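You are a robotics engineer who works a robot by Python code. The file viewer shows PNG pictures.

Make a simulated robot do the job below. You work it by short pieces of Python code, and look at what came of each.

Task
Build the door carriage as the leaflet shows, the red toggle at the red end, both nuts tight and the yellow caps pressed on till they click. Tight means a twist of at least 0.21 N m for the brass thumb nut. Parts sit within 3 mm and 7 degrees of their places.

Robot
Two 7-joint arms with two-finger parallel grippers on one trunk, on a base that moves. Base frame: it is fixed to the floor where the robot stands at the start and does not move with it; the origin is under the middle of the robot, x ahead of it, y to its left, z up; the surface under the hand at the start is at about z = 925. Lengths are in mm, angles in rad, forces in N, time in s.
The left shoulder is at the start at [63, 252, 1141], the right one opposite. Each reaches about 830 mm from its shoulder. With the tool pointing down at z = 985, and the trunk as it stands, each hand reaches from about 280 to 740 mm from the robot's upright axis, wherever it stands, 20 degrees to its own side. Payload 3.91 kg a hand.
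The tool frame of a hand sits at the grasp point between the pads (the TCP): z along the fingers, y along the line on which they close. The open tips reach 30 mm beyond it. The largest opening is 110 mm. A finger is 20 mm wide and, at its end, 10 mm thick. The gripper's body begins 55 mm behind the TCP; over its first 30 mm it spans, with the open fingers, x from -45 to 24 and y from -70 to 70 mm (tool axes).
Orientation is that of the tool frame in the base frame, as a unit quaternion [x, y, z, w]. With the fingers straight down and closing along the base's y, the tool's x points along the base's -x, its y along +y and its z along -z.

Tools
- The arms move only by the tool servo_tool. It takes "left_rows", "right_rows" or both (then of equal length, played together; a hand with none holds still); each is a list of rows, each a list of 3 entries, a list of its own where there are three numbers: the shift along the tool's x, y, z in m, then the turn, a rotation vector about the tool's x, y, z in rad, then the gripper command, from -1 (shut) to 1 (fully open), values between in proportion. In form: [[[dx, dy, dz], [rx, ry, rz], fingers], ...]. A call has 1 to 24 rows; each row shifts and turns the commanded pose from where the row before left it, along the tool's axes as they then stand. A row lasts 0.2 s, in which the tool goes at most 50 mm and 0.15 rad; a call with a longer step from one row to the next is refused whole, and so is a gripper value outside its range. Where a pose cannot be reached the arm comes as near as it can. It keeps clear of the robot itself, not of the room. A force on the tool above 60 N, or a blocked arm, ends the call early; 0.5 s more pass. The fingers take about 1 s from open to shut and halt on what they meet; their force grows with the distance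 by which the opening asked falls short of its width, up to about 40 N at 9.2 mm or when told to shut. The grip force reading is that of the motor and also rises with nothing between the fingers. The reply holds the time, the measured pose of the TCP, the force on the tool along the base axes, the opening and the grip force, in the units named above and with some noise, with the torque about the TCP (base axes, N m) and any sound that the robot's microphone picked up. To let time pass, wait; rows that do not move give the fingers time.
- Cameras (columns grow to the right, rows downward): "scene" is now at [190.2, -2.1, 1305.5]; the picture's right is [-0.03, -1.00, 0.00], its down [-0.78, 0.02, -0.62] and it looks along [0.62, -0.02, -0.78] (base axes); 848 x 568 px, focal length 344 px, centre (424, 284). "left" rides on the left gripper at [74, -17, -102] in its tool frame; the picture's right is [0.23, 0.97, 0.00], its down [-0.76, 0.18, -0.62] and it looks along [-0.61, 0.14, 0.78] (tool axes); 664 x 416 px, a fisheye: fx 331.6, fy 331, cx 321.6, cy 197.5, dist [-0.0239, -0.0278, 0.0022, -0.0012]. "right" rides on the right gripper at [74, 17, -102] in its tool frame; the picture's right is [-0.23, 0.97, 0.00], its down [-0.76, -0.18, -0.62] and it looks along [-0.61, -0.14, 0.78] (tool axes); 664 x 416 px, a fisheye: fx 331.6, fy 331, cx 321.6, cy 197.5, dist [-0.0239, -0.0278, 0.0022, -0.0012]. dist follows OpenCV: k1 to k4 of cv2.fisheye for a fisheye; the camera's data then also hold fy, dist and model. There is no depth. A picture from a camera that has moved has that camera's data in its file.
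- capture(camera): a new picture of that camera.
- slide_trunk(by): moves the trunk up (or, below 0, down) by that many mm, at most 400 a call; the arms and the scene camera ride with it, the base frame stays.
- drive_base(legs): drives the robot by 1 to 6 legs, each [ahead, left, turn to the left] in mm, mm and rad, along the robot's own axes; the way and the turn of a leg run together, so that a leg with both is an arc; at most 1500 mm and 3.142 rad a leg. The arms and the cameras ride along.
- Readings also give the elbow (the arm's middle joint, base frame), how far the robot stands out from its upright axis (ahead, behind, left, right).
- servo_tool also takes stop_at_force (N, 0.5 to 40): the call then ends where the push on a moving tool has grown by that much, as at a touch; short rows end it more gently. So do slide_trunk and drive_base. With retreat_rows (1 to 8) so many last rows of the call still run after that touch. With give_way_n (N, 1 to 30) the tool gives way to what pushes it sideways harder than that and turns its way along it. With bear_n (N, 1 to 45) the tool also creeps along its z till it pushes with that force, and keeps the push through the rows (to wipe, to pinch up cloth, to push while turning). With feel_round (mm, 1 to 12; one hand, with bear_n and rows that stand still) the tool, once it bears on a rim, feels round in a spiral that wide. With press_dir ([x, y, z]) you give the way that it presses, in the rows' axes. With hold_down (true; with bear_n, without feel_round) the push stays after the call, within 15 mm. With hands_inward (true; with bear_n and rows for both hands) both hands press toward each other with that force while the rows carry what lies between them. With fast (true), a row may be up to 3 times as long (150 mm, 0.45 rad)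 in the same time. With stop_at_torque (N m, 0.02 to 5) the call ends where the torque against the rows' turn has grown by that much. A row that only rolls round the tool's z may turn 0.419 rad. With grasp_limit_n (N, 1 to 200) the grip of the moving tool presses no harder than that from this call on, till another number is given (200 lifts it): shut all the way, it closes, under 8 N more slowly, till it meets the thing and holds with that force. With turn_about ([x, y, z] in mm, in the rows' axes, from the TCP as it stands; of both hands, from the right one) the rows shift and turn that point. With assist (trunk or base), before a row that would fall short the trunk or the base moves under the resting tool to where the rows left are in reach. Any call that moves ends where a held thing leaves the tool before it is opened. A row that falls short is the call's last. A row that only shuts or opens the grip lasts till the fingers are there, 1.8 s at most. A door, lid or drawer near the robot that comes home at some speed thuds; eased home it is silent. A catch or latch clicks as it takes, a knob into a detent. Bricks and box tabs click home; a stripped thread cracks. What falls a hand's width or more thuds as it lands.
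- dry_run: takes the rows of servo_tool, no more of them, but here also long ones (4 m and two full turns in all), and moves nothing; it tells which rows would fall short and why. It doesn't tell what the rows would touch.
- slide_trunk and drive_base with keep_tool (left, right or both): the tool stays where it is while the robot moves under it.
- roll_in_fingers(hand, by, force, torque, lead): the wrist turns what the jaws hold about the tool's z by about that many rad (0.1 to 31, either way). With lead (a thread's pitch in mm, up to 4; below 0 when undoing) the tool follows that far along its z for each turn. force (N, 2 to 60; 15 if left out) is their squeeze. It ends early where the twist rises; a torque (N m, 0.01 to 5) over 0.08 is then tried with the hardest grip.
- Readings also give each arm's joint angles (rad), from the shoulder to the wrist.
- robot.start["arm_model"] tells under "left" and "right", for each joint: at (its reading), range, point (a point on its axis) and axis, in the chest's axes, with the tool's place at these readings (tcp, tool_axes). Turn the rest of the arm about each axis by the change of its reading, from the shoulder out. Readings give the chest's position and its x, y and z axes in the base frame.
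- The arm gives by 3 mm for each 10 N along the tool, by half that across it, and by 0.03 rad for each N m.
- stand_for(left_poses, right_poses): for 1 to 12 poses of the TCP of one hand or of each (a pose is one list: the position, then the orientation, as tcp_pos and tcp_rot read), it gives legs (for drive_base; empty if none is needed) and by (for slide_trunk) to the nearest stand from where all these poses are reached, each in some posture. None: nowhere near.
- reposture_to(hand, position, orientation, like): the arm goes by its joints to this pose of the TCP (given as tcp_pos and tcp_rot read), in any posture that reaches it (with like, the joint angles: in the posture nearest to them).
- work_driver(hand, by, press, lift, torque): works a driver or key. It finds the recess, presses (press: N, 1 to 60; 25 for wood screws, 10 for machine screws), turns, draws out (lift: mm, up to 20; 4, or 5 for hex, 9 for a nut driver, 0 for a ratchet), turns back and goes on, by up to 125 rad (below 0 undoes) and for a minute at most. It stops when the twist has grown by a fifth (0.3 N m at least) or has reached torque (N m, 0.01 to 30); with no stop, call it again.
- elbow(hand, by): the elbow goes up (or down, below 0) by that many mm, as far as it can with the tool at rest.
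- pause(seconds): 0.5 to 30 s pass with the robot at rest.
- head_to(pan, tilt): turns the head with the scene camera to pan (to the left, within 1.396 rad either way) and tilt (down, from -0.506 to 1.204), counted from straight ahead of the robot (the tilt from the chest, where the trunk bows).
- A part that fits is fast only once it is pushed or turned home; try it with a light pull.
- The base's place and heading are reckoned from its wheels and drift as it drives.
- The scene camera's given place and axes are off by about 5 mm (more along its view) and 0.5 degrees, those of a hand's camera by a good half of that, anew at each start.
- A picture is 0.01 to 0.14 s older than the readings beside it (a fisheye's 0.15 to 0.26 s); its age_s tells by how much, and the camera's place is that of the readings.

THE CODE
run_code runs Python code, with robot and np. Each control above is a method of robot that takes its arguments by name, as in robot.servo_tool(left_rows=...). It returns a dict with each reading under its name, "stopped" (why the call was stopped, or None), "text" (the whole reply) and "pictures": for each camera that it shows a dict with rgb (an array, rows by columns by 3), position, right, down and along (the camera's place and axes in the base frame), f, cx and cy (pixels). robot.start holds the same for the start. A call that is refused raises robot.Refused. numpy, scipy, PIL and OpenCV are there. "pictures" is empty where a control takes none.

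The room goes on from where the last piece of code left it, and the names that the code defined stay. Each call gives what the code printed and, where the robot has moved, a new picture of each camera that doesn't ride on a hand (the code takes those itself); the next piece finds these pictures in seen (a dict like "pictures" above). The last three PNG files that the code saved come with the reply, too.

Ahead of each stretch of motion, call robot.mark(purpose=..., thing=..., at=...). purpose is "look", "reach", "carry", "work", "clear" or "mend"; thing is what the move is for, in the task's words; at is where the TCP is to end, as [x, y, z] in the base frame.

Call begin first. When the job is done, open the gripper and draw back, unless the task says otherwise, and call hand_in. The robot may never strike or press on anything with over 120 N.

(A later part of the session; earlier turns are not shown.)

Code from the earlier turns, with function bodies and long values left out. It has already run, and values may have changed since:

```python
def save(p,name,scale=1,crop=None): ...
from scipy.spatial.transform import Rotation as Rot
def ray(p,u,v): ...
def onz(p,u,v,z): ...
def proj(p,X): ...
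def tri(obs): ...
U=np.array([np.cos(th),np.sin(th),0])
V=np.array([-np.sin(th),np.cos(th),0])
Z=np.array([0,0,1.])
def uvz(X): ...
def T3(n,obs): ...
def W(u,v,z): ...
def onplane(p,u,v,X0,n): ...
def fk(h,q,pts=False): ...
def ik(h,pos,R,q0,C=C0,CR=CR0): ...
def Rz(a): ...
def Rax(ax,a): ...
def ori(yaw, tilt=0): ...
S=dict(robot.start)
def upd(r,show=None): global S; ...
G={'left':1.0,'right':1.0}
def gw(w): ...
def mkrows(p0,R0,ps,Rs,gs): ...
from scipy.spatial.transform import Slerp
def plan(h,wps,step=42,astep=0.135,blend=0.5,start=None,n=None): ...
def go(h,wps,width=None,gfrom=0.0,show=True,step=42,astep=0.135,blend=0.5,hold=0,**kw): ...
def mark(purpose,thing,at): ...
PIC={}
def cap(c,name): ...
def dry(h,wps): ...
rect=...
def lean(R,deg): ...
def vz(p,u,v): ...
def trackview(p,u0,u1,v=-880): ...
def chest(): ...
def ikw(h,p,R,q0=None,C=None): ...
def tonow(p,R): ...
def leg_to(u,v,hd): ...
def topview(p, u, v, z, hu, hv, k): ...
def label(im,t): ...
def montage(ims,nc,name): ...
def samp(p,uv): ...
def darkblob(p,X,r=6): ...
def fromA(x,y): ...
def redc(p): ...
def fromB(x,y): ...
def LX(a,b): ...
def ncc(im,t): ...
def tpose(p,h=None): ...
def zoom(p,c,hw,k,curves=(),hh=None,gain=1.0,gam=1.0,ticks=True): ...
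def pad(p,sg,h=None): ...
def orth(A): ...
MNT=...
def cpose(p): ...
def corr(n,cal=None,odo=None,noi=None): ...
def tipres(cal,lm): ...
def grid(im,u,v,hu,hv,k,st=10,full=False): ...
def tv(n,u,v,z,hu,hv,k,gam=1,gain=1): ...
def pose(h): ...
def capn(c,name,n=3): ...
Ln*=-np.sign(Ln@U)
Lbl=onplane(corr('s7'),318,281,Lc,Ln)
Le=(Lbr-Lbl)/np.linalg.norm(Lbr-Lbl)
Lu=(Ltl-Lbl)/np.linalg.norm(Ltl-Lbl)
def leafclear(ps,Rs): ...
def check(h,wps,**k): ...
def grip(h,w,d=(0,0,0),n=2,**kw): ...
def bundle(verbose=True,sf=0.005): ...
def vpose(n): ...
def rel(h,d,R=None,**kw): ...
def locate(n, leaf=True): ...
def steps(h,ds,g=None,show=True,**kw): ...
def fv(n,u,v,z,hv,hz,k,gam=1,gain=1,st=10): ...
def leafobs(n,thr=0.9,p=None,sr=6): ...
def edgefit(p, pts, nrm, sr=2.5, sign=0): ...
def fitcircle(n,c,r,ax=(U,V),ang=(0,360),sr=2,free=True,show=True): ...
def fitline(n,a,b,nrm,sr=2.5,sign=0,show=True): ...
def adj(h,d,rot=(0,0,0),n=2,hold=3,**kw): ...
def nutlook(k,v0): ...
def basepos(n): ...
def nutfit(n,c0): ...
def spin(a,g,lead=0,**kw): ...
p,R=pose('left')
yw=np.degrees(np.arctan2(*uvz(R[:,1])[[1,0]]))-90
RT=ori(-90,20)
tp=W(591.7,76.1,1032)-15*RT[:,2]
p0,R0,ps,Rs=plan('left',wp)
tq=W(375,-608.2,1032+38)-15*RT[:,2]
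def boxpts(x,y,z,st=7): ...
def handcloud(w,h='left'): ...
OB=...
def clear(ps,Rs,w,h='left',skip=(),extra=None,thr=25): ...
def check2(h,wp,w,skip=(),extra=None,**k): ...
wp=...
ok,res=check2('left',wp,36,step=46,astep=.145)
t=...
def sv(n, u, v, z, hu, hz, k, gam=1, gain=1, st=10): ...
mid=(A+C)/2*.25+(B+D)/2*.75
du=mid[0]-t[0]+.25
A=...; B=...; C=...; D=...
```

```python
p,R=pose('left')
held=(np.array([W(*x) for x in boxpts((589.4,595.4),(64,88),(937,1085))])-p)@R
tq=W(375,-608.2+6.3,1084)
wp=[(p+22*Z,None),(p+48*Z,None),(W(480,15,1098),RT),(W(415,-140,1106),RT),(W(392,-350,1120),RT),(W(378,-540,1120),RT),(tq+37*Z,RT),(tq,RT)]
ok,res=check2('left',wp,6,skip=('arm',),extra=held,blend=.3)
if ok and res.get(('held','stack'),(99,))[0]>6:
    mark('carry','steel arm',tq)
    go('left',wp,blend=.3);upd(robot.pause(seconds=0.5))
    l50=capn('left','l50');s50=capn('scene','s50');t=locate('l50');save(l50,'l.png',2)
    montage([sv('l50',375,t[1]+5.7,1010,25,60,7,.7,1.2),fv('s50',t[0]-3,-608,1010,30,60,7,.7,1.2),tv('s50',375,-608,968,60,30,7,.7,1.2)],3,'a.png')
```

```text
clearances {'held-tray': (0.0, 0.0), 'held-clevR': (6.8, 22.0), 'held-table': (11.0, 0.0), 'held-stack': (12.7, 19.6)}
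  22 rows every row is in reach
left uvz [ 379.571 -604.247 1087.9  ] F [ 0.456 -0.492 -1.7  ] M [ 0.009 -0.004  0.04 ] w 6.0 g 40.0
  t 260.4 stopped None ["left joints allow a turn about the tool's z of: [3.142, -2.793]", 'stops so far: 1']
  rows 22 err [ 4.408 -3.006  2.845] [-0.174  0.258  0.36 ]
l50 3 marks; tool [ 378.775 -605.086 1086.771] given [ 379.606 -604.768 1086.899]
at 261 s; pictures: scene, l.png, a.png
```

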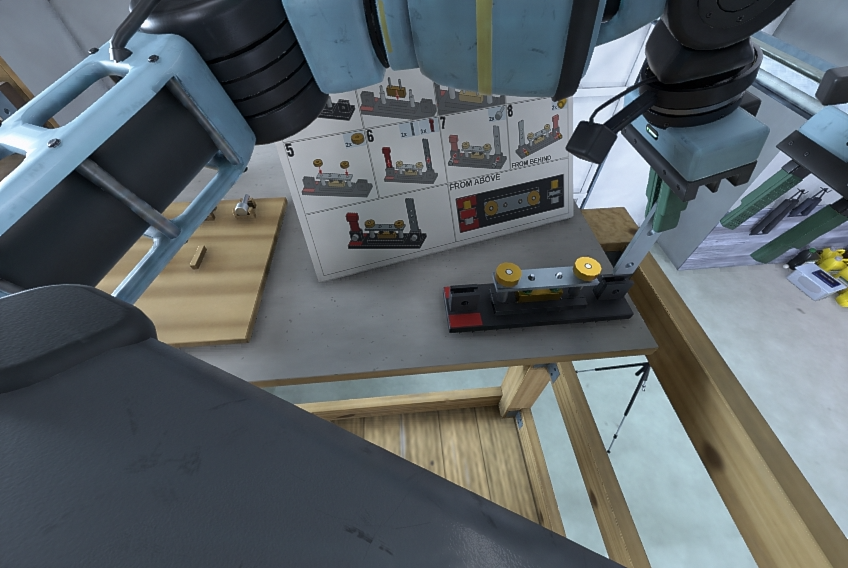

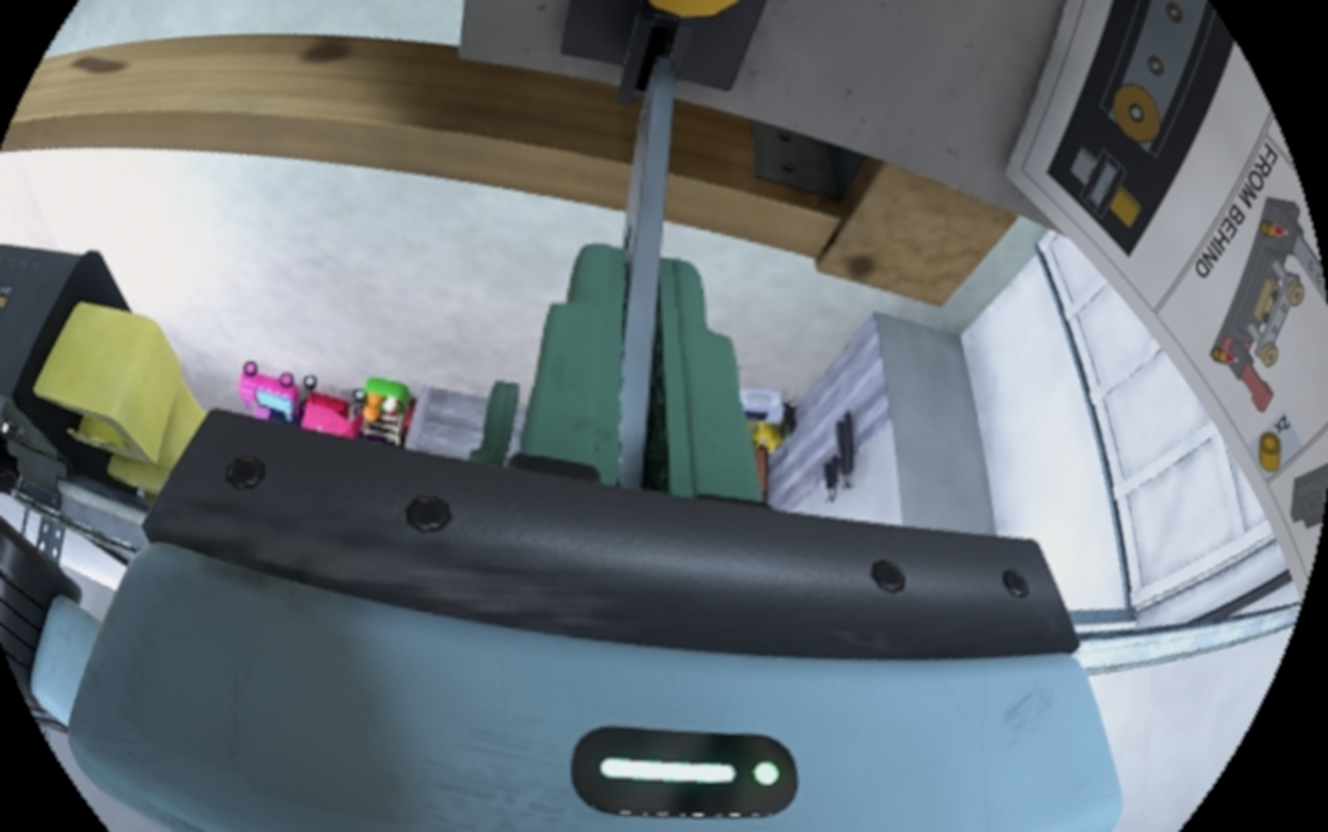

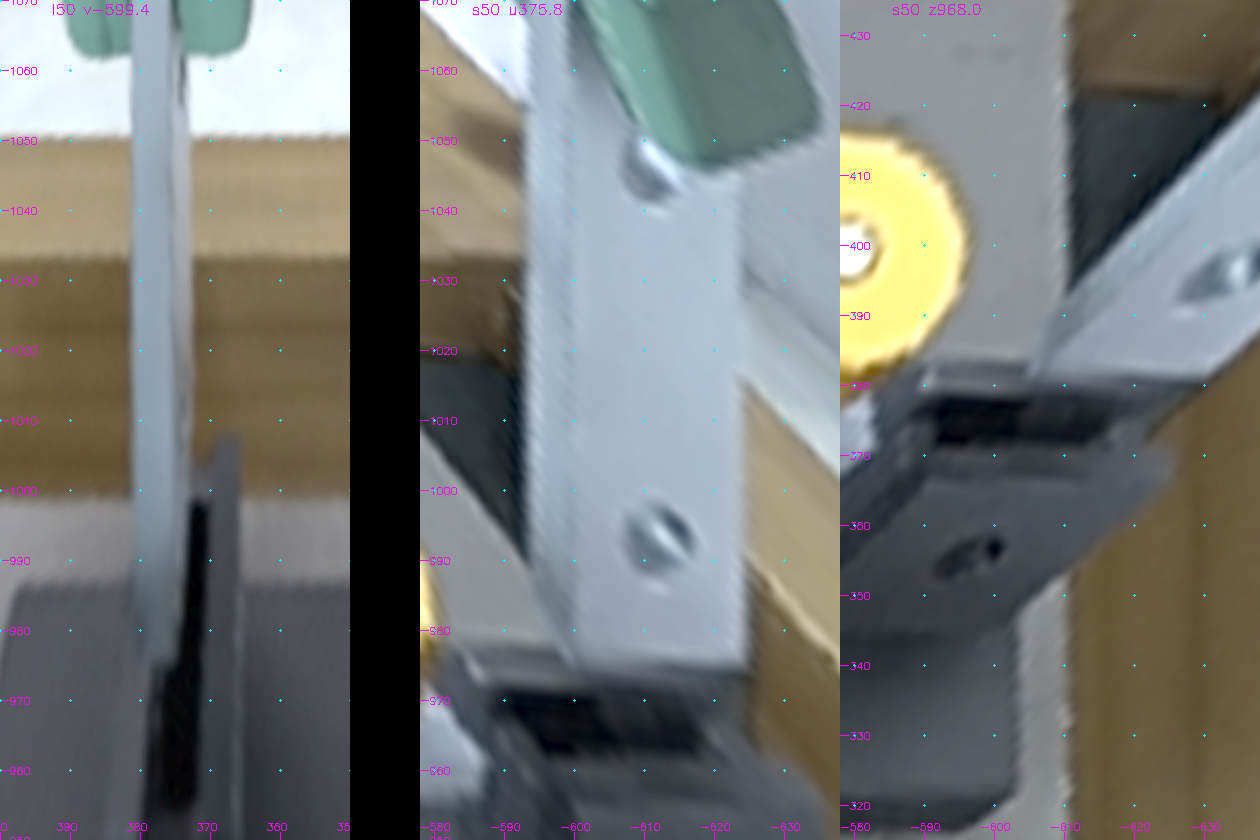

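```python
adj('left',(-3.0,2.1,-4.5),(0.7,0,-0.15),n=2,hold=3)
def armlook(k,vc,zb_off,vo):
    l_=capn('left','l'+k);s_=capn('scene','s'+k);t=locate('l'+k);zb=t[2]-zb_off;vn=t[1]+vo+12
    A,B=fitline('l'+k,(t[0]-3.3,vn,zb+4),(t[0]-3.3,vn,zb+45),(1,0,0),sr=1.5);C,D=fitline('l'+k,(t[0]+2.6,vn,zb+4),(t[0]+2.6,vn,zb+45),(1,0,0),sr=1.8)
    uf=(A[0]+C[0])/2-3
    fitline('s'+k,(uf+6,vn,zb+12),(uf+6,vn,zb+45),(0,1,0),sr=3);fitline('s'+k,(uf,vn-24,zb+4),(uf,vn-24,zb+45),(0,1,0),sr=3)
    montage([tv('l'+k,375,vc,968,20,30,10,.6,1.3),tv('l'+k,375,vc,zb,20,30,10,.6,1.3),fv('s'+k,uf,vc,975,30,25,10,.7,1.2),fv('s'+k,365.6-(vc+412)*.0037,vc,958,30,25,10,.6,1.3)],2,'a.png')
armlook('51',-608,111,-5.3)
```

```text
left uvz [ 377.011 -601.681 1083.3  ] F [-0.21   0.293 -1.5  ] M [ 0.006 -0.013  0.01 ] w 6.0 g 40.0
  t 262.0 stopped None ["left joints allow a turn about the tool's z of: [3.142, -2.793]", 'stops so far: 1']
l51 3 marks; tool [ 376.222 -602.193 1081.131] given [ 376.143 -601.9   1080.311]
l51 line [ 371.67 -595.49  974.13] [ 373.11 -595.49 1015.13] res 0.16
l51 line [ 378.32 -595.49  974.13] [ 378.61 -595.49 1015.13] res 0.04
s51 line [ 377.99 -594.9   982.13] [ 377.99 -594.63 1015.13] res 0.23
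s51 line [ 371.99 -619.44  974.13] [ 371.99 -619.28 1015.13] res 0.22
at 262 s; pictures: scene, a.png
```

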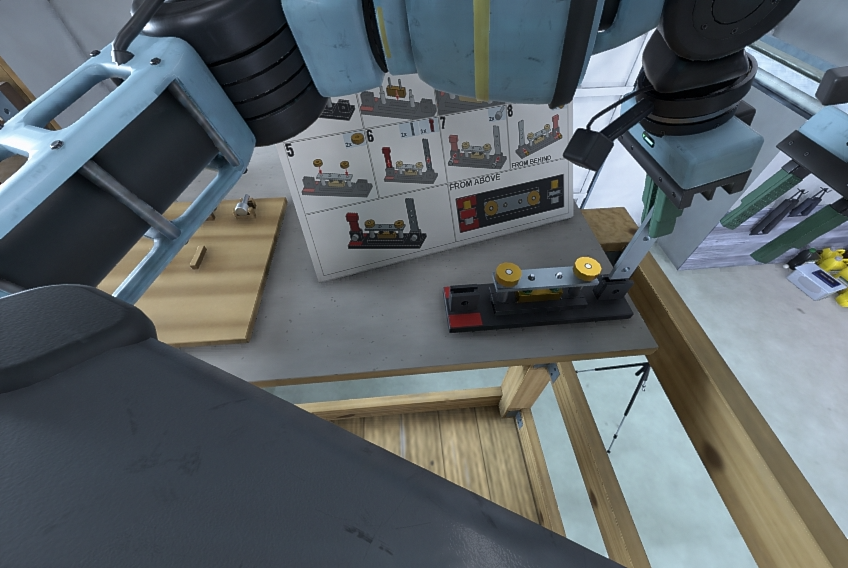

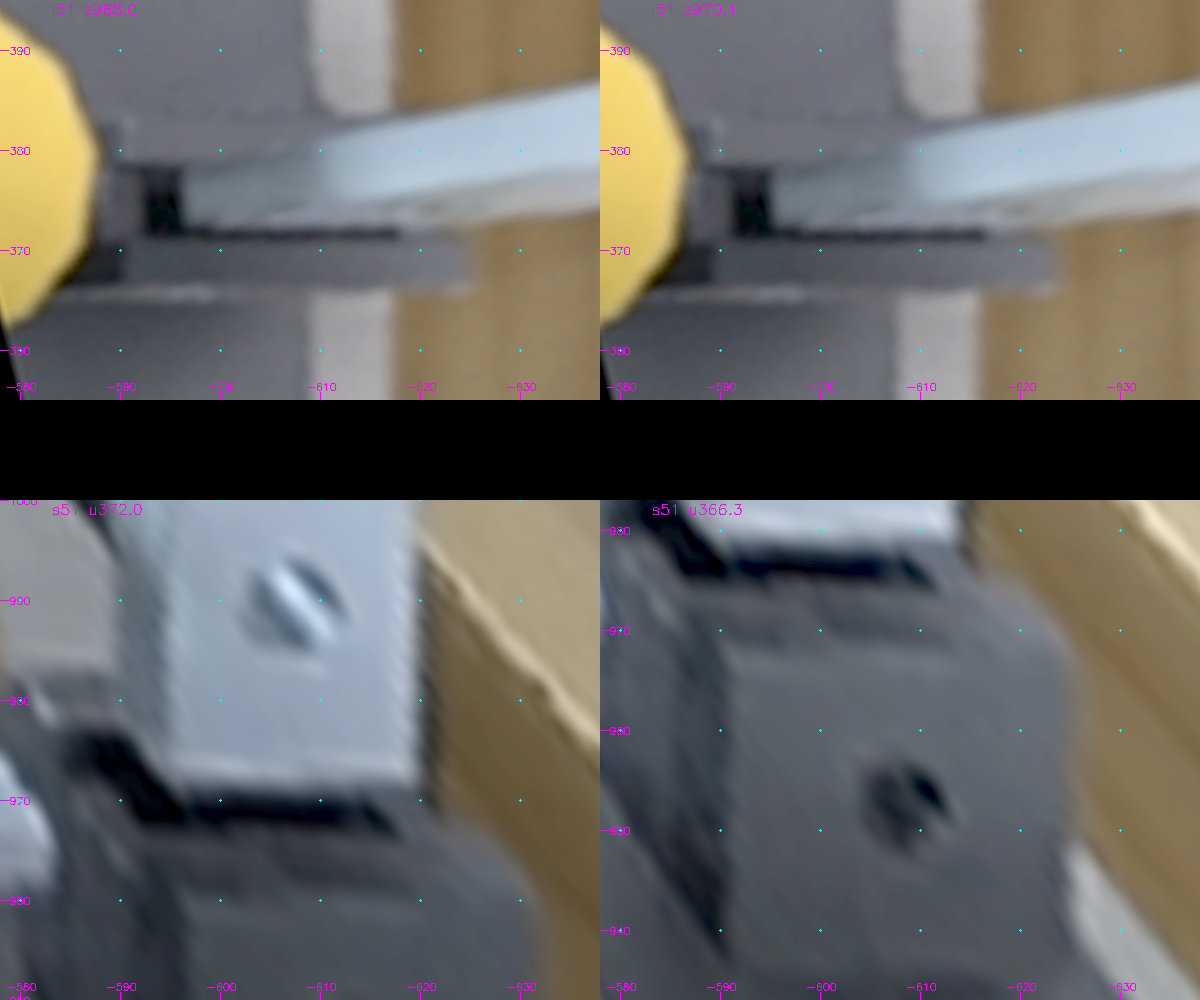

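```python
p,R=pose('left');mark('carry','steel arm',p-35*Z)
steps('left',[(-0.6,-0.5,-1.2)]+[(0,0,-1.8)]*5+[(0,0,-4)]*5+[(0,0,-2)]*5,stop_at_force=5)
upd(robot.pause(seconds=0.5),['left'])
l52=capn('left','l52');s52=capn('scene','s52');t=locate('l52')
montage([tv('l52',375,-608,968,20,30,10,.6,1.3),fv('s52',366.3,-608,958,30,25,10,.6,1.3)],2,'a.png')
```

```text
left uvz [ 376.015 -602.909 1047.2  ] F [-0.351 -0.081  0.6  ] M [-0.057 -0.096  0.03 ] w 6.0 g 39.8
  t 265.8 stopped stopped in row 16 (left hand): the force on the tool changed by as much as was asked; the commanded pose now lies on the row's line, as far along as the tool got ["left joints allow a turn about the tool's z of: [3.142, -2.793]", 'stops so far: 1', "stopped in row 16 (left hand): the force on the tool changed by as much as was asked; the commanded pose now lies on the row's line, as far along as the tool got"]
  at [ 375.378 -602.052 1046.11 ] moved [ -0.765  -0.152 -34.201]
left uvz [ 375.921 -602.873 1047.1  ] F [1.124 0.432 0.   ] M [-0.034 -0.062  0.05 ] w 6.0 g 40.3
  t 266.3 stopped None ['stops so far: 1']
l52 3 marks; tool [ 375.289 -601.56  1046.143] given [ 375.308 -602.032 1046.138]
at 266 s; pictures: scene, a.png
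```

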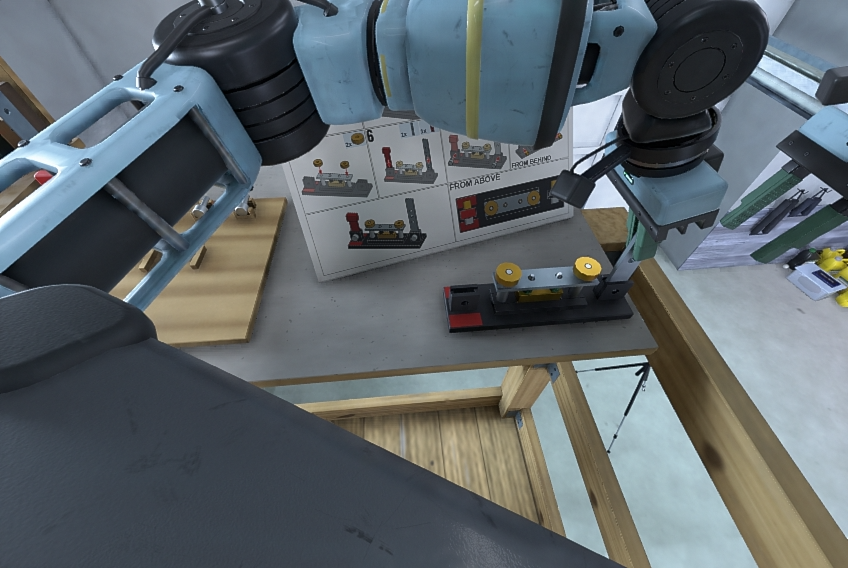

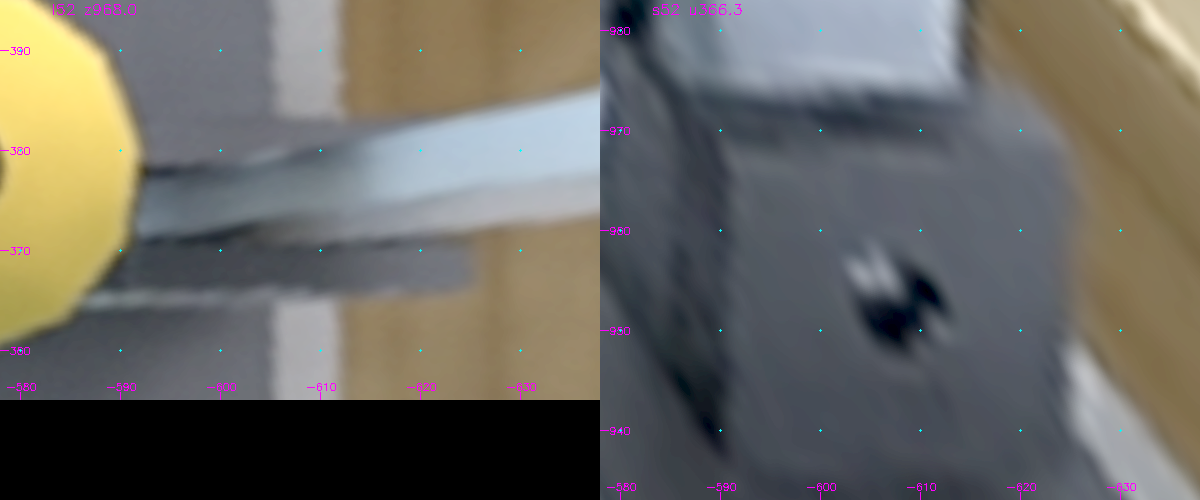

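```python
mark('clear','steel arm',pose('left')[0])
grip('left',34,n=2)
OB['arm']=((372,378),(-620.5,-596),(937,1086))
p,R=pose('left')
RG=ori(-90,15);tp=W(590.5,156,1014)-18*RG[:,2]
wp=[(p+W(0,55,14),None),(W(388,-330,1068),RG),(W(425,-140,1068),RG),(W(510,80,1075),RG),(tp+48*Z,RG),(tp,RG)]
ok,res=check2('left',wp,34,step=46)
if ok and min(v[0] for v in res.values())>6:
    mark('reach','red toggle',tp)
    go('left',wp,step=46);upd(robot.pause(seconds=0.5))
    l53=capn('left','l53');s53=capn('scene','s53');t=locate('l53',False);save(l53,'l.png',2)
    montage([sv('l53',591,168,985,25,50,7),sv('l53',591,171,985,25,50,7),fv('s53',372,-608,1010,30,80,4.4)],3,'a.png')
```

```text
left uvz [ 375.944 -603.096 1047.2  ] F [-0.339  0.234 -0.3  ] M [ 0.009 -0.004  0.01 ] w 34.0 g 0.0
  t 267.1 stopped None ["left joints allow a turn about the tool's z of: [3.142, -2.793]", 'stops so far: 1']
  clearances {'finger-toggle': (6.3, 19.6), 'finger-arm': (13.1, 1.2), 'body-arm': (13.7, 0.0), 'finger-stack': (21.5, 1.2)}
  21 rows every row is in reach
left uvz [ 593.596  159.944 1028.5  ] F [ 0.879  0.631 -0.1  ] M [-0.007 -0.019 -0.04 ] w 34.0 g 0.1
  t 271.8 stopped None ["left joints allow a turn about the tool's z of: [1.571, -4.363]", 'stops so far: 1']
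  rows 21 err [ 0.891  0.03  -3.407] [-0.183  0.159 -0.559]
l53 0 marks; tool [ 593.219  159.966 1029.165] given [ 593.219  159.966 1029.165]
at 272 s; pictures: scene, l.png, a.png
```

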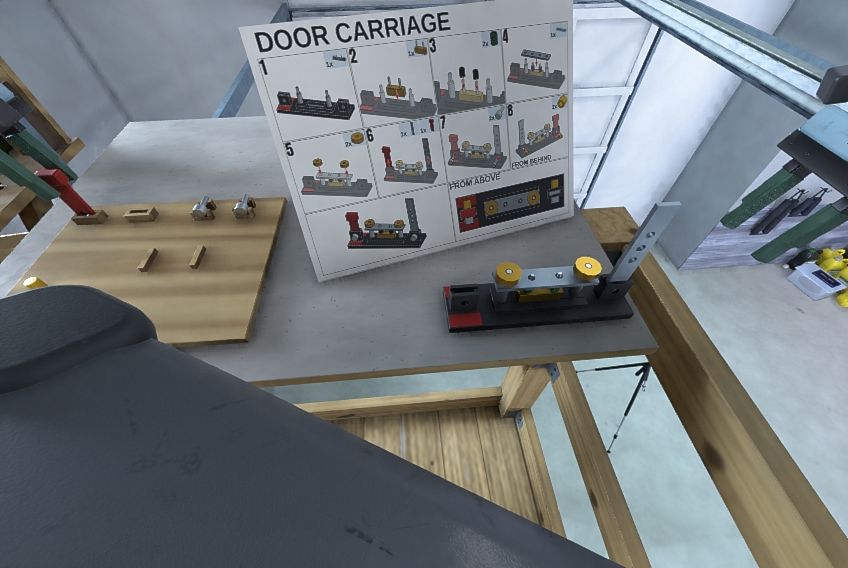

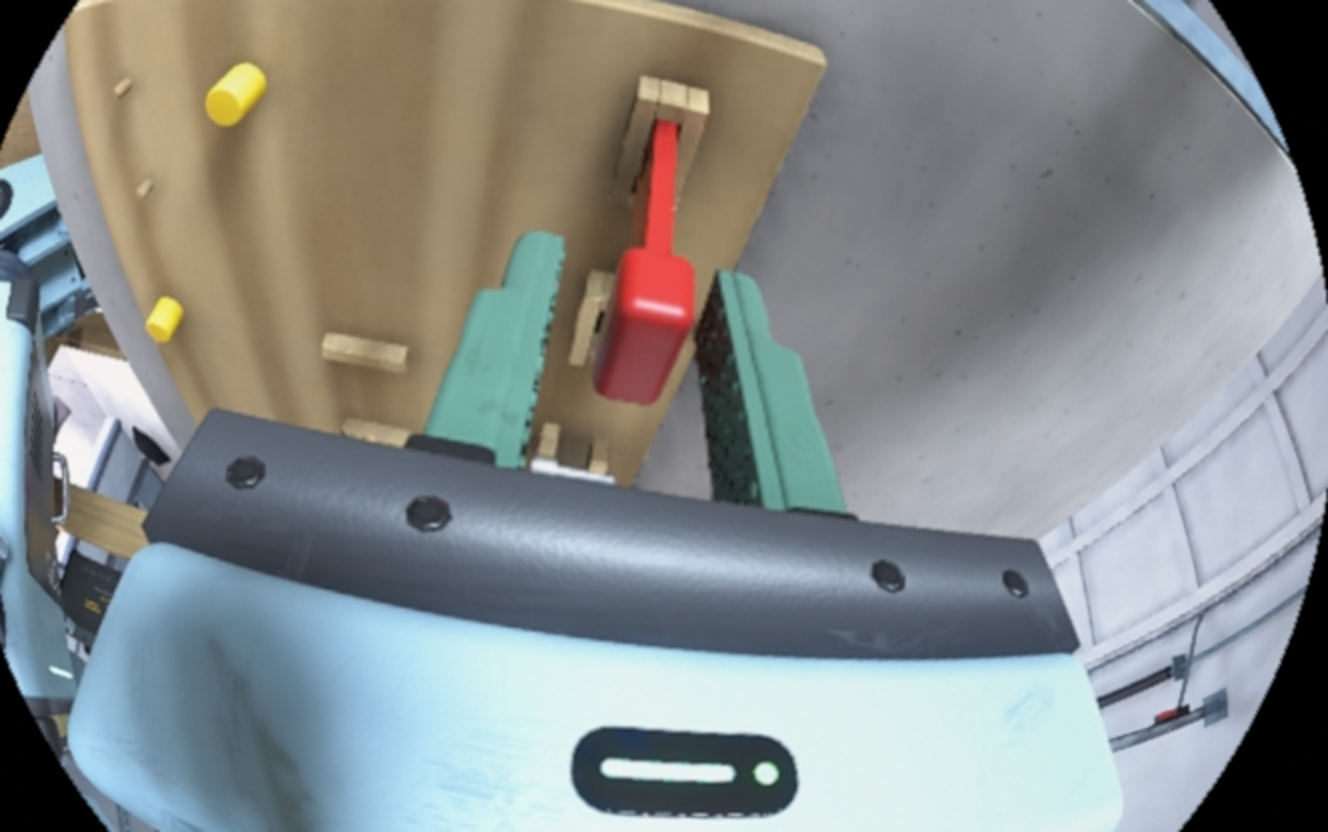

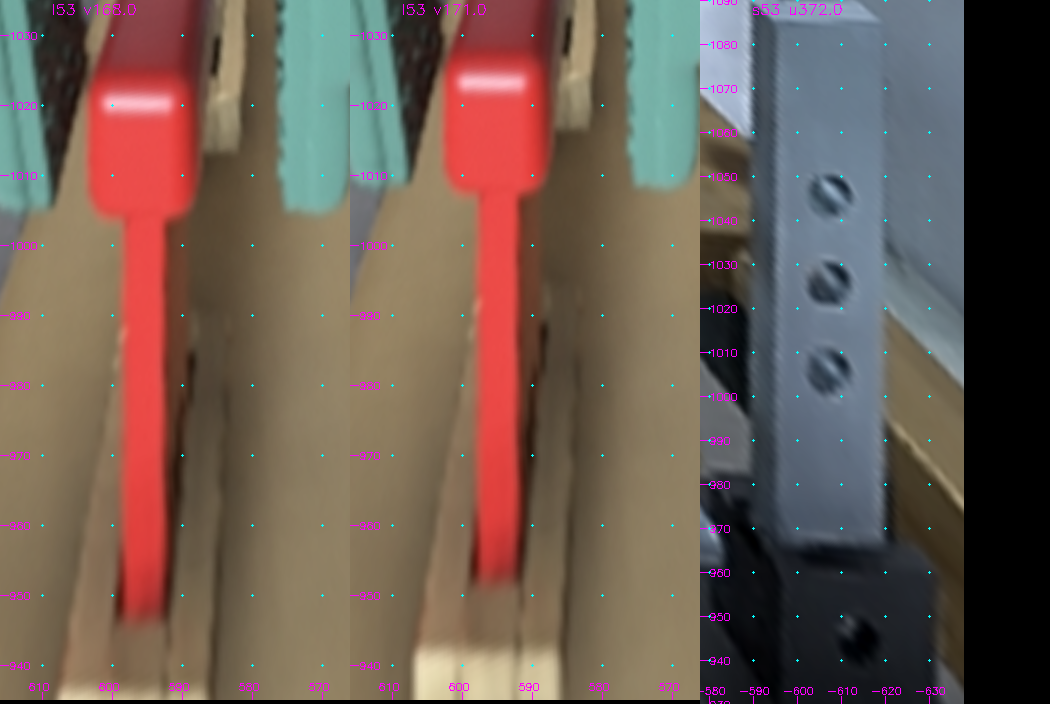

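```python
grip('left',0,(2.3,0,1.5),n=3)
l54=capn('left','l54');t54=locate('l54',False)
p,R=pose('left')
held=(np.array([W(*x) for x in boxpts((592.4,598.4),(144,168),(937,1026))])-p)@R
tq=W(373.3,-412.2+4,t54[2]+39)
wp=[(p+22*Z,None),(p+46*Z,None),(W(480,40,1080),RG),(W(412,-140,1082),RG),(W(385,-310,1088),RG),(tq+18*Z,RG),(tq,RG)]
ok,res=check2('left',wp,14,skip=('toggle',),extra=held,blend=.3)
if ok and 12<S['left_width']<18:
    mark('carry','red toggle',tq)
    go('left',wp,blend=.3);upd(robot.pause(seconds=0.5))
    armlook('55',-412,t54[2]-937,-4)
    save(PIC['l55'],'l.png',2)
```

```text
left uvz [ 595.831  159.637 1031.8  ] F [ 0.094 -0.035  0.7  ] M [-0.019  0.007  0.   ] w 15.1 g 40.0
  t 273.3 stopped None ["left joints allow a turn about the tool's z of: [1.571, -4.363]", 'stops so far: 1']
l54 0 marks; tool [ 594.164  160.19  1030.114] given [ 594.164  160.19  1030.114]
  clearances {'held-tray': (0.0, 0.0), 'held-clevL': (7.4, 19.0), 'held-table': (11.0, 0.0), 'held-stack': (22.9, 19.0)}
  19 rows every row is in reach
left uvz [ 378.909 -409.853 1070.2  ] F [ 0.421 -0.586  0.2  ] M [-0.018  0.039 -0.05 ] w 15.1 g 40.4
  t 277.5 stopped None ["left joints allow a turn about the tool's z of: [3.316, -2.618]", 'stops so far: 1']
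  rows 19 err [ 4.076 -1.622  1.241] [ 0.066 -0.171  0.229]
l55 7 marks; tool [ 377.662 -409.766 1069.214] given [ 377.398 -409.92  1070.208]
l55 line [ 374.45 -401.77  980.1 ] [ 375.21 -401.77 1021.1 ] res 0.10
l55 line [ 381.18 -401.77  980.1 ] [ 381.04 -401.77 1021.1 ] res 0.08
s55 line [ 380.81 -402.14  988.1 ] [ 380.81 -402.53 1021.1 ] res 0.21
s55 line [ 374.81 -425.11  980.1 ] [ 374.81 -425.57 1021.1 ] res 0.27
at 278 s; pictures: scene, a.png, l.png
```

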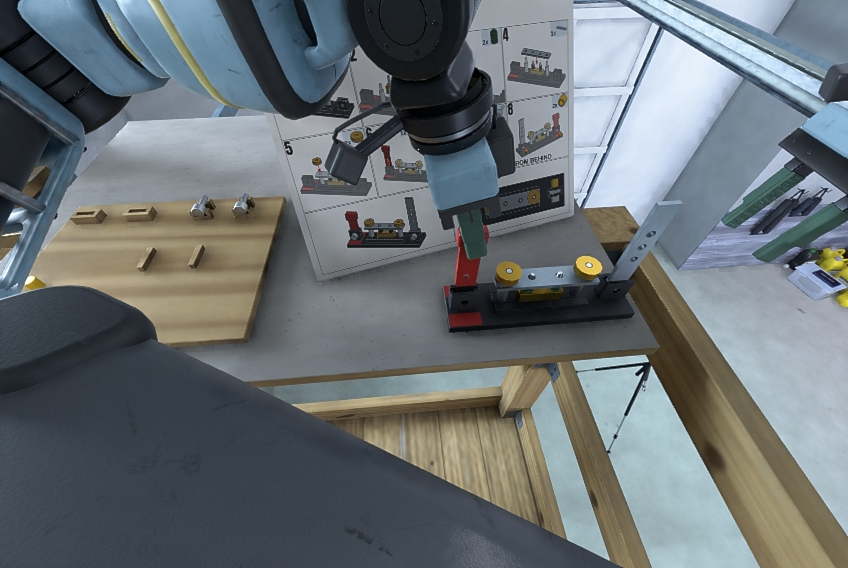

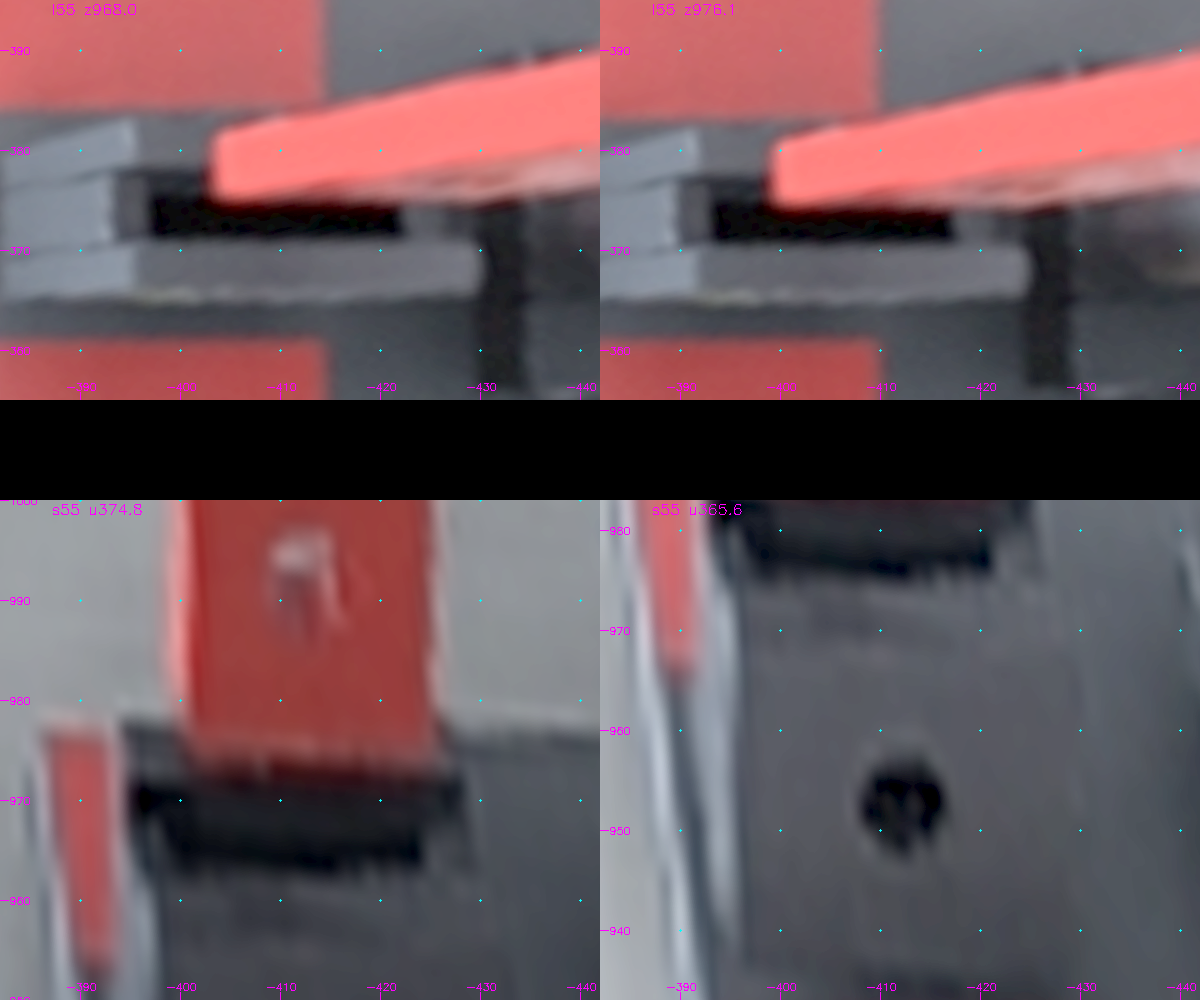

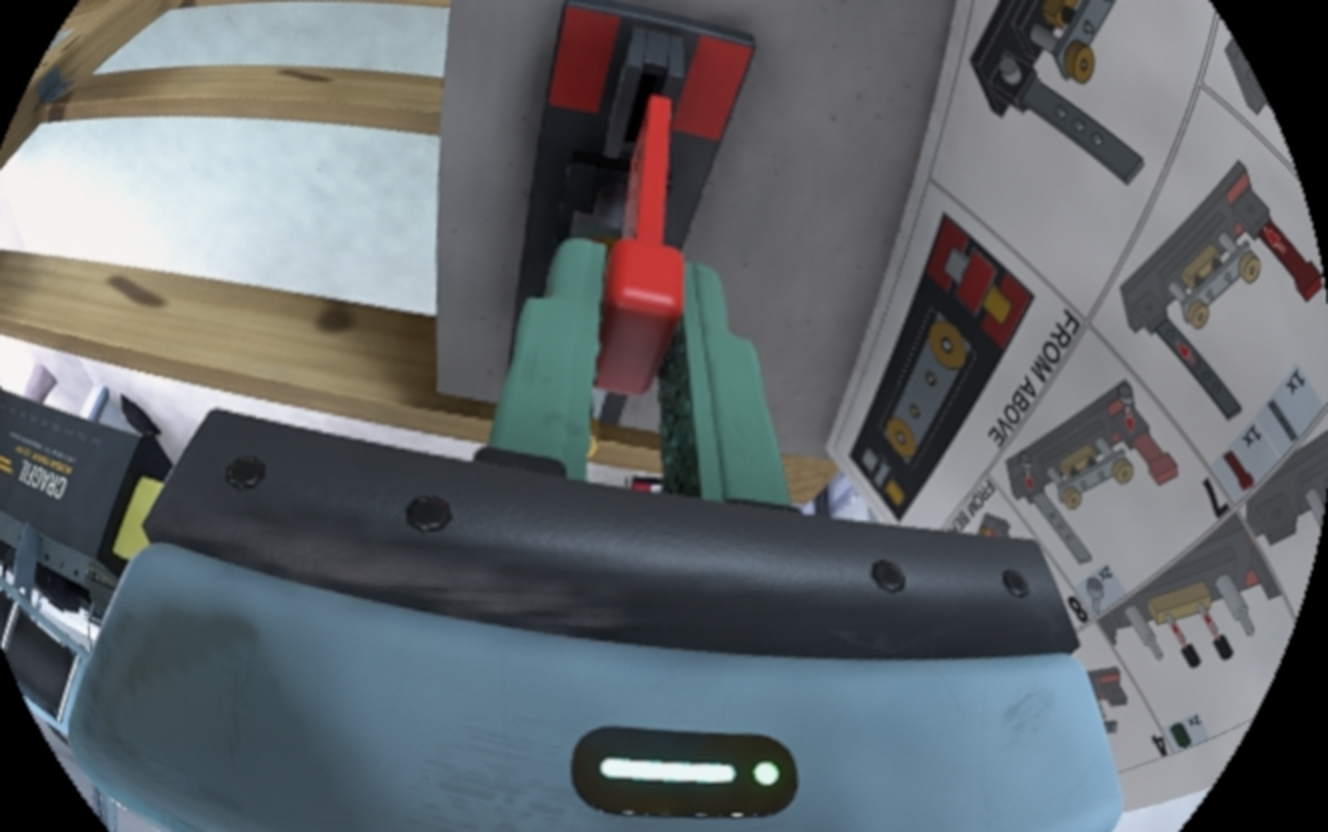

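```python
adj('left',(-3.3,1.4,-2.5),(-0.5,0,0),n=2,hold=3)
armlook('56',-412,95.2,-4.3)
```

```text
left uvz [ 376.196 -407.977 1068.1  ] F [ 0.269 -0.422  0.1  ] M [0.011 0.028 0.02 ] w 15.1 g 39.8
  t 279.1 stopped None ["left joints allow a turn about the tool's z of: [3.316, -2.618]", 'stops so far: 1']
l56 7 marks; tool [ 375.291 -408.    1066.47 ] given [ 375.368 -406.724 1065.838]
l56 line [ 372.07 -400.3   975.27] [ 372.78 -400.3  1016.27] res 0.10
l56 line [ 378.68 -400.3   975.27] [ 378.59 -400.3  1016.27] res 0.04
s56 line [ 378.37 -401.05  983.27] [ 378.37 -401.31 1016.27] res 0.21
s56 line [ 372.37 -424.72  975.27] [ 372.37 -424.03 1016.27] res 0.20
at 279 s; pictures: scene, a.png
```

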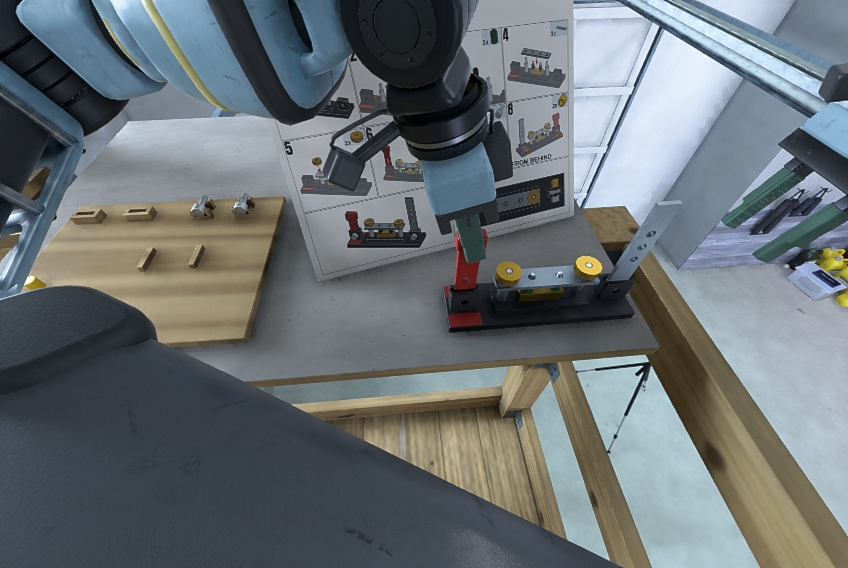

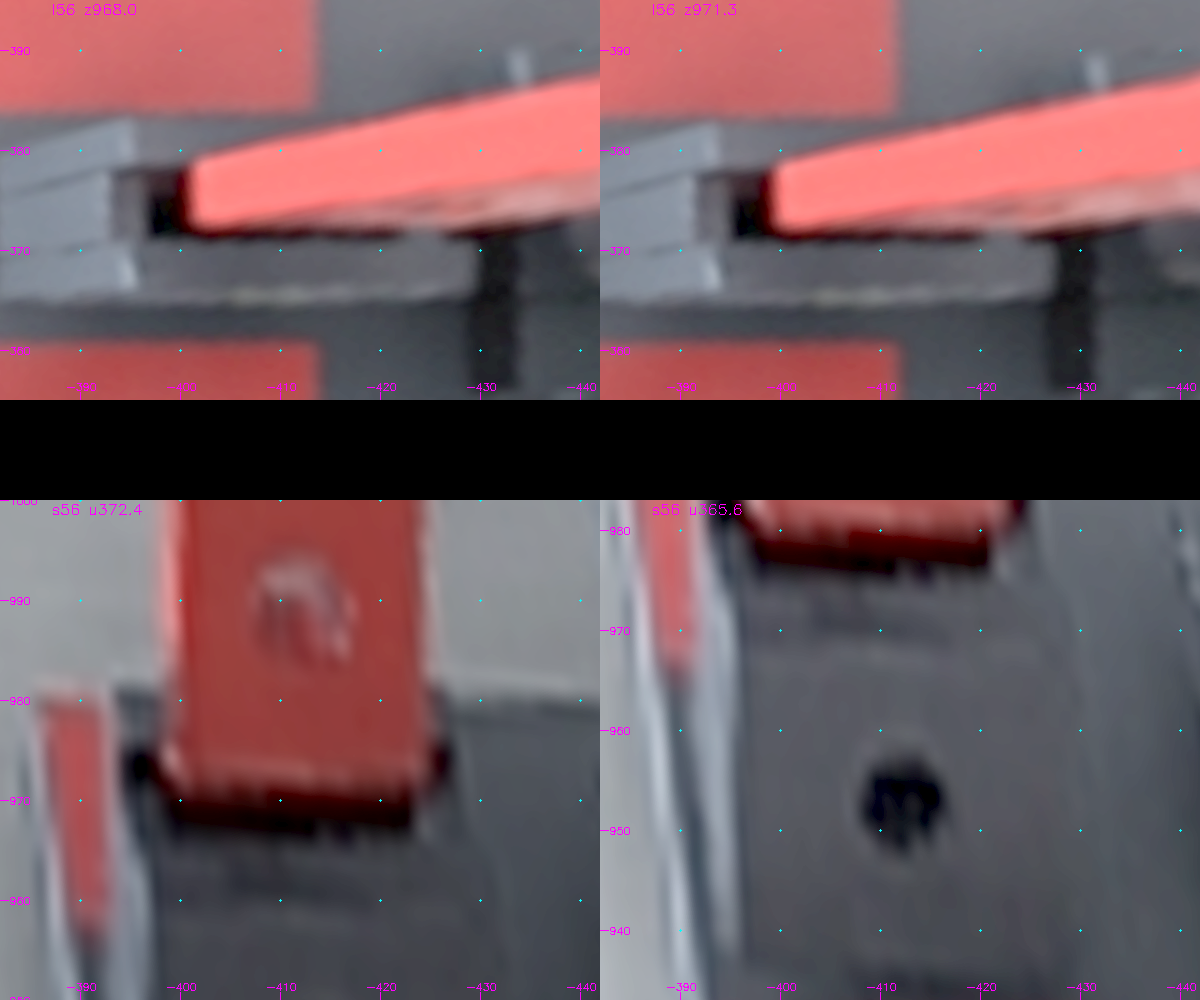

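```python
p,R=pose('left');mark('carry','red toggle',p-35*Z)
steps('left',[(-1.0,-0.3,-1.0)]+[(0,0,-1.8)]*5+[(0,0,-4)]*5+[(0,0,-2)]*5,stop_at_force=4)
upd(robot.pause(seconds=0.5),['left'])
l57=capn('left','l57');s57=capn('scene','s57');t=locate('l57')
montage([tv('l57',375,-412,968,20,30,10,.6,1.3),fv('s57',365.6,-412,958,30,25,10,.6,1.3)],2,'a.png')
montage([tv(n,592,-54,953,30,55,6) for n in('l39','l1','s1','s53','l18','l48','l14','l5')],2,'b.png')
```

```text
left uvz [ 373.55  -408.477 1065.1  ] F [-0.093  0.89  -0.2  ] M [ 0.019 -0.007  0.   ] w 15.1 g 39.6
  t 280.8 stopped stopped in row 6 (left hand): the force on the tool changed by as much as was asked; the commanded pose now lies on the row's line, as far along as the tool got ["left joints allow a turn about the tool's z of: [3.316, -2.618]", 'stops so far: 1', "stopped in row 6 (left hand): the force on the tool changed by as much as was asked; the commanded pose now lies on the row's line, as far along as the tool got"]
  at [ 373.423 -410.149 1063.084] moved [-1.945 -3.425 -2.754]
left uvz [ 373.55  -408.477 1065.1  ] F [0.024 0.632 0.1  ] M [0.004 0.009 0.03 ] w 15.1 g 40.1
  t 281.3 stopped None ['stops so far: 1']
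l57 7 marks; tool [ 372.906 -409.049 1062.95 ] given [ 373.37  -410.237 1063.073]
at 281 s; pictures: scene, a.png, b.png
```

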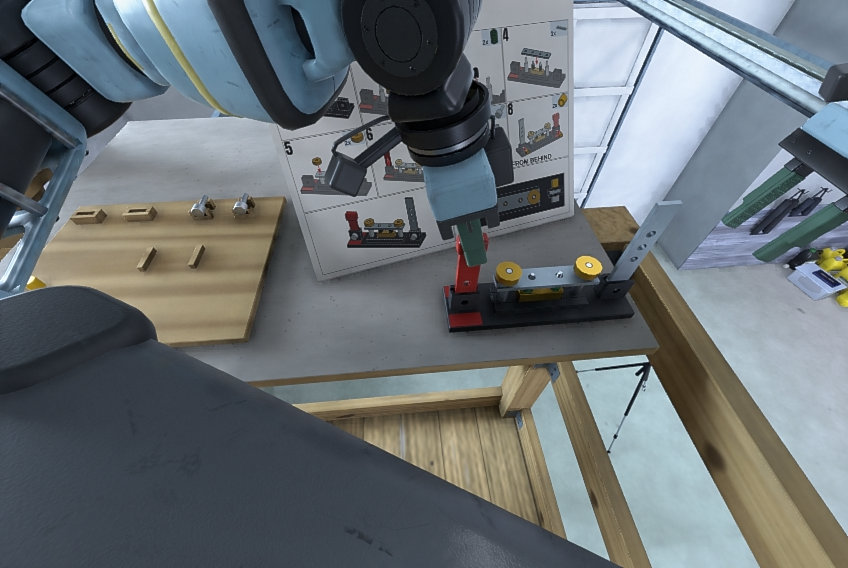

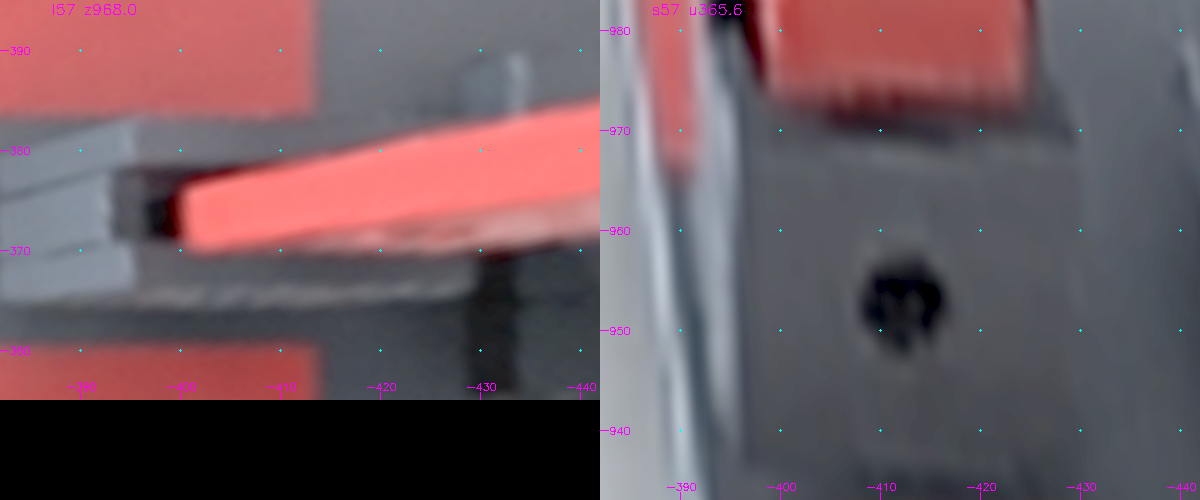

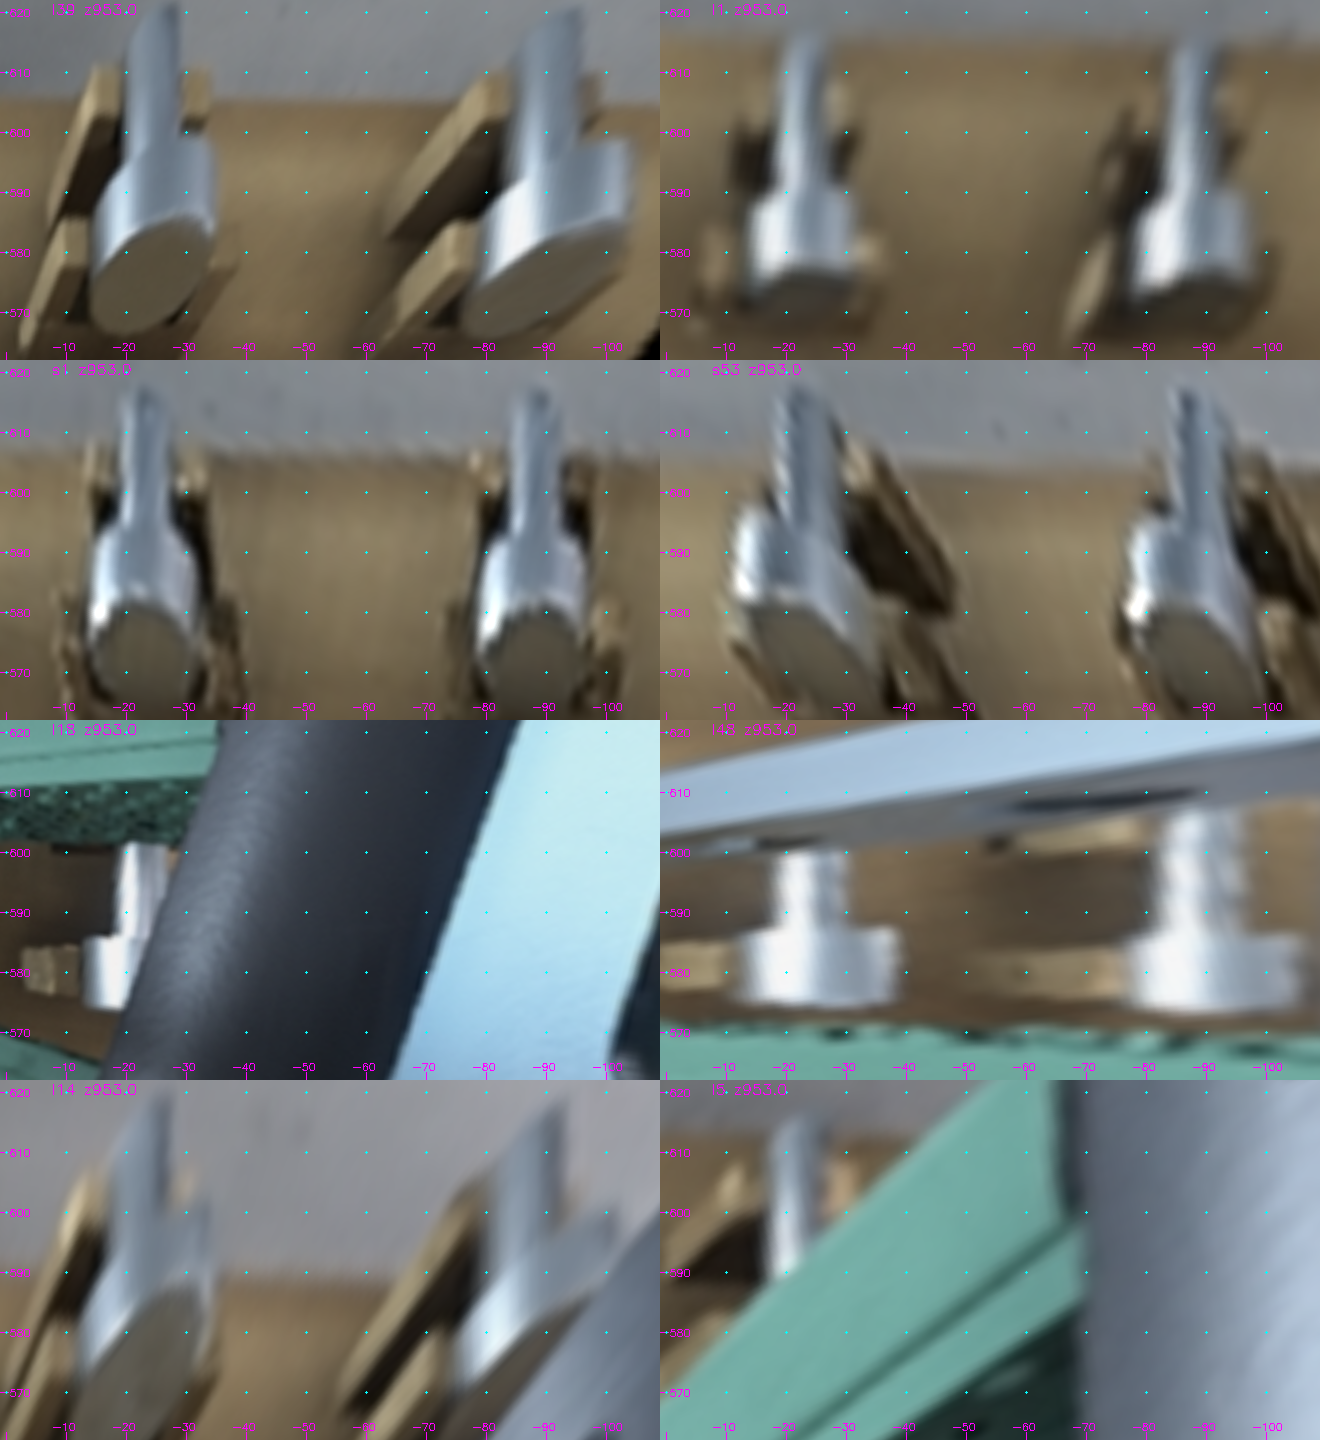

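```python
def pdir(h,d): return [float(x) for x in pose(h)[1].T@W(*d)]
steps('left',[(0.5,0.2,0),(0.4,0.2,0),(0.3,0.1,0),(0.3,0,0)]+[(0,0,0)]*14,bear_n=3,press_dir=pdir('left',(0,0,-1)))
l58=capn('left','l58');s58=capn('scene','s58');t=locate('l58')
montage([tv('l58',375,-412,968,20,30,10,.6,1.3),fv('s58',371.3,-412,985,30,45,7,.6,1.3)],2,'a.png')
```

```text
left uvz [ 375.187 -409.52  1047.1  ] F [ 0.983  0.057 -1.4  ] M [0.022 0.002 0.01 ] w 15.1 g 39.9
  t 285.2 stopped None ["left joints allow a turn about the tool's z of: [3.316, -2.618]", 'stops so far: 1']
  at [ 375.199 -408.713 1046.133] moved [  1.829   1.524 -16.939]
l58 6 marks; tool [ 375.142 -408.537 1047.204] given [ 375.199 -408.713 1046.133]
at 285 s; pictures: scene, a.png
```

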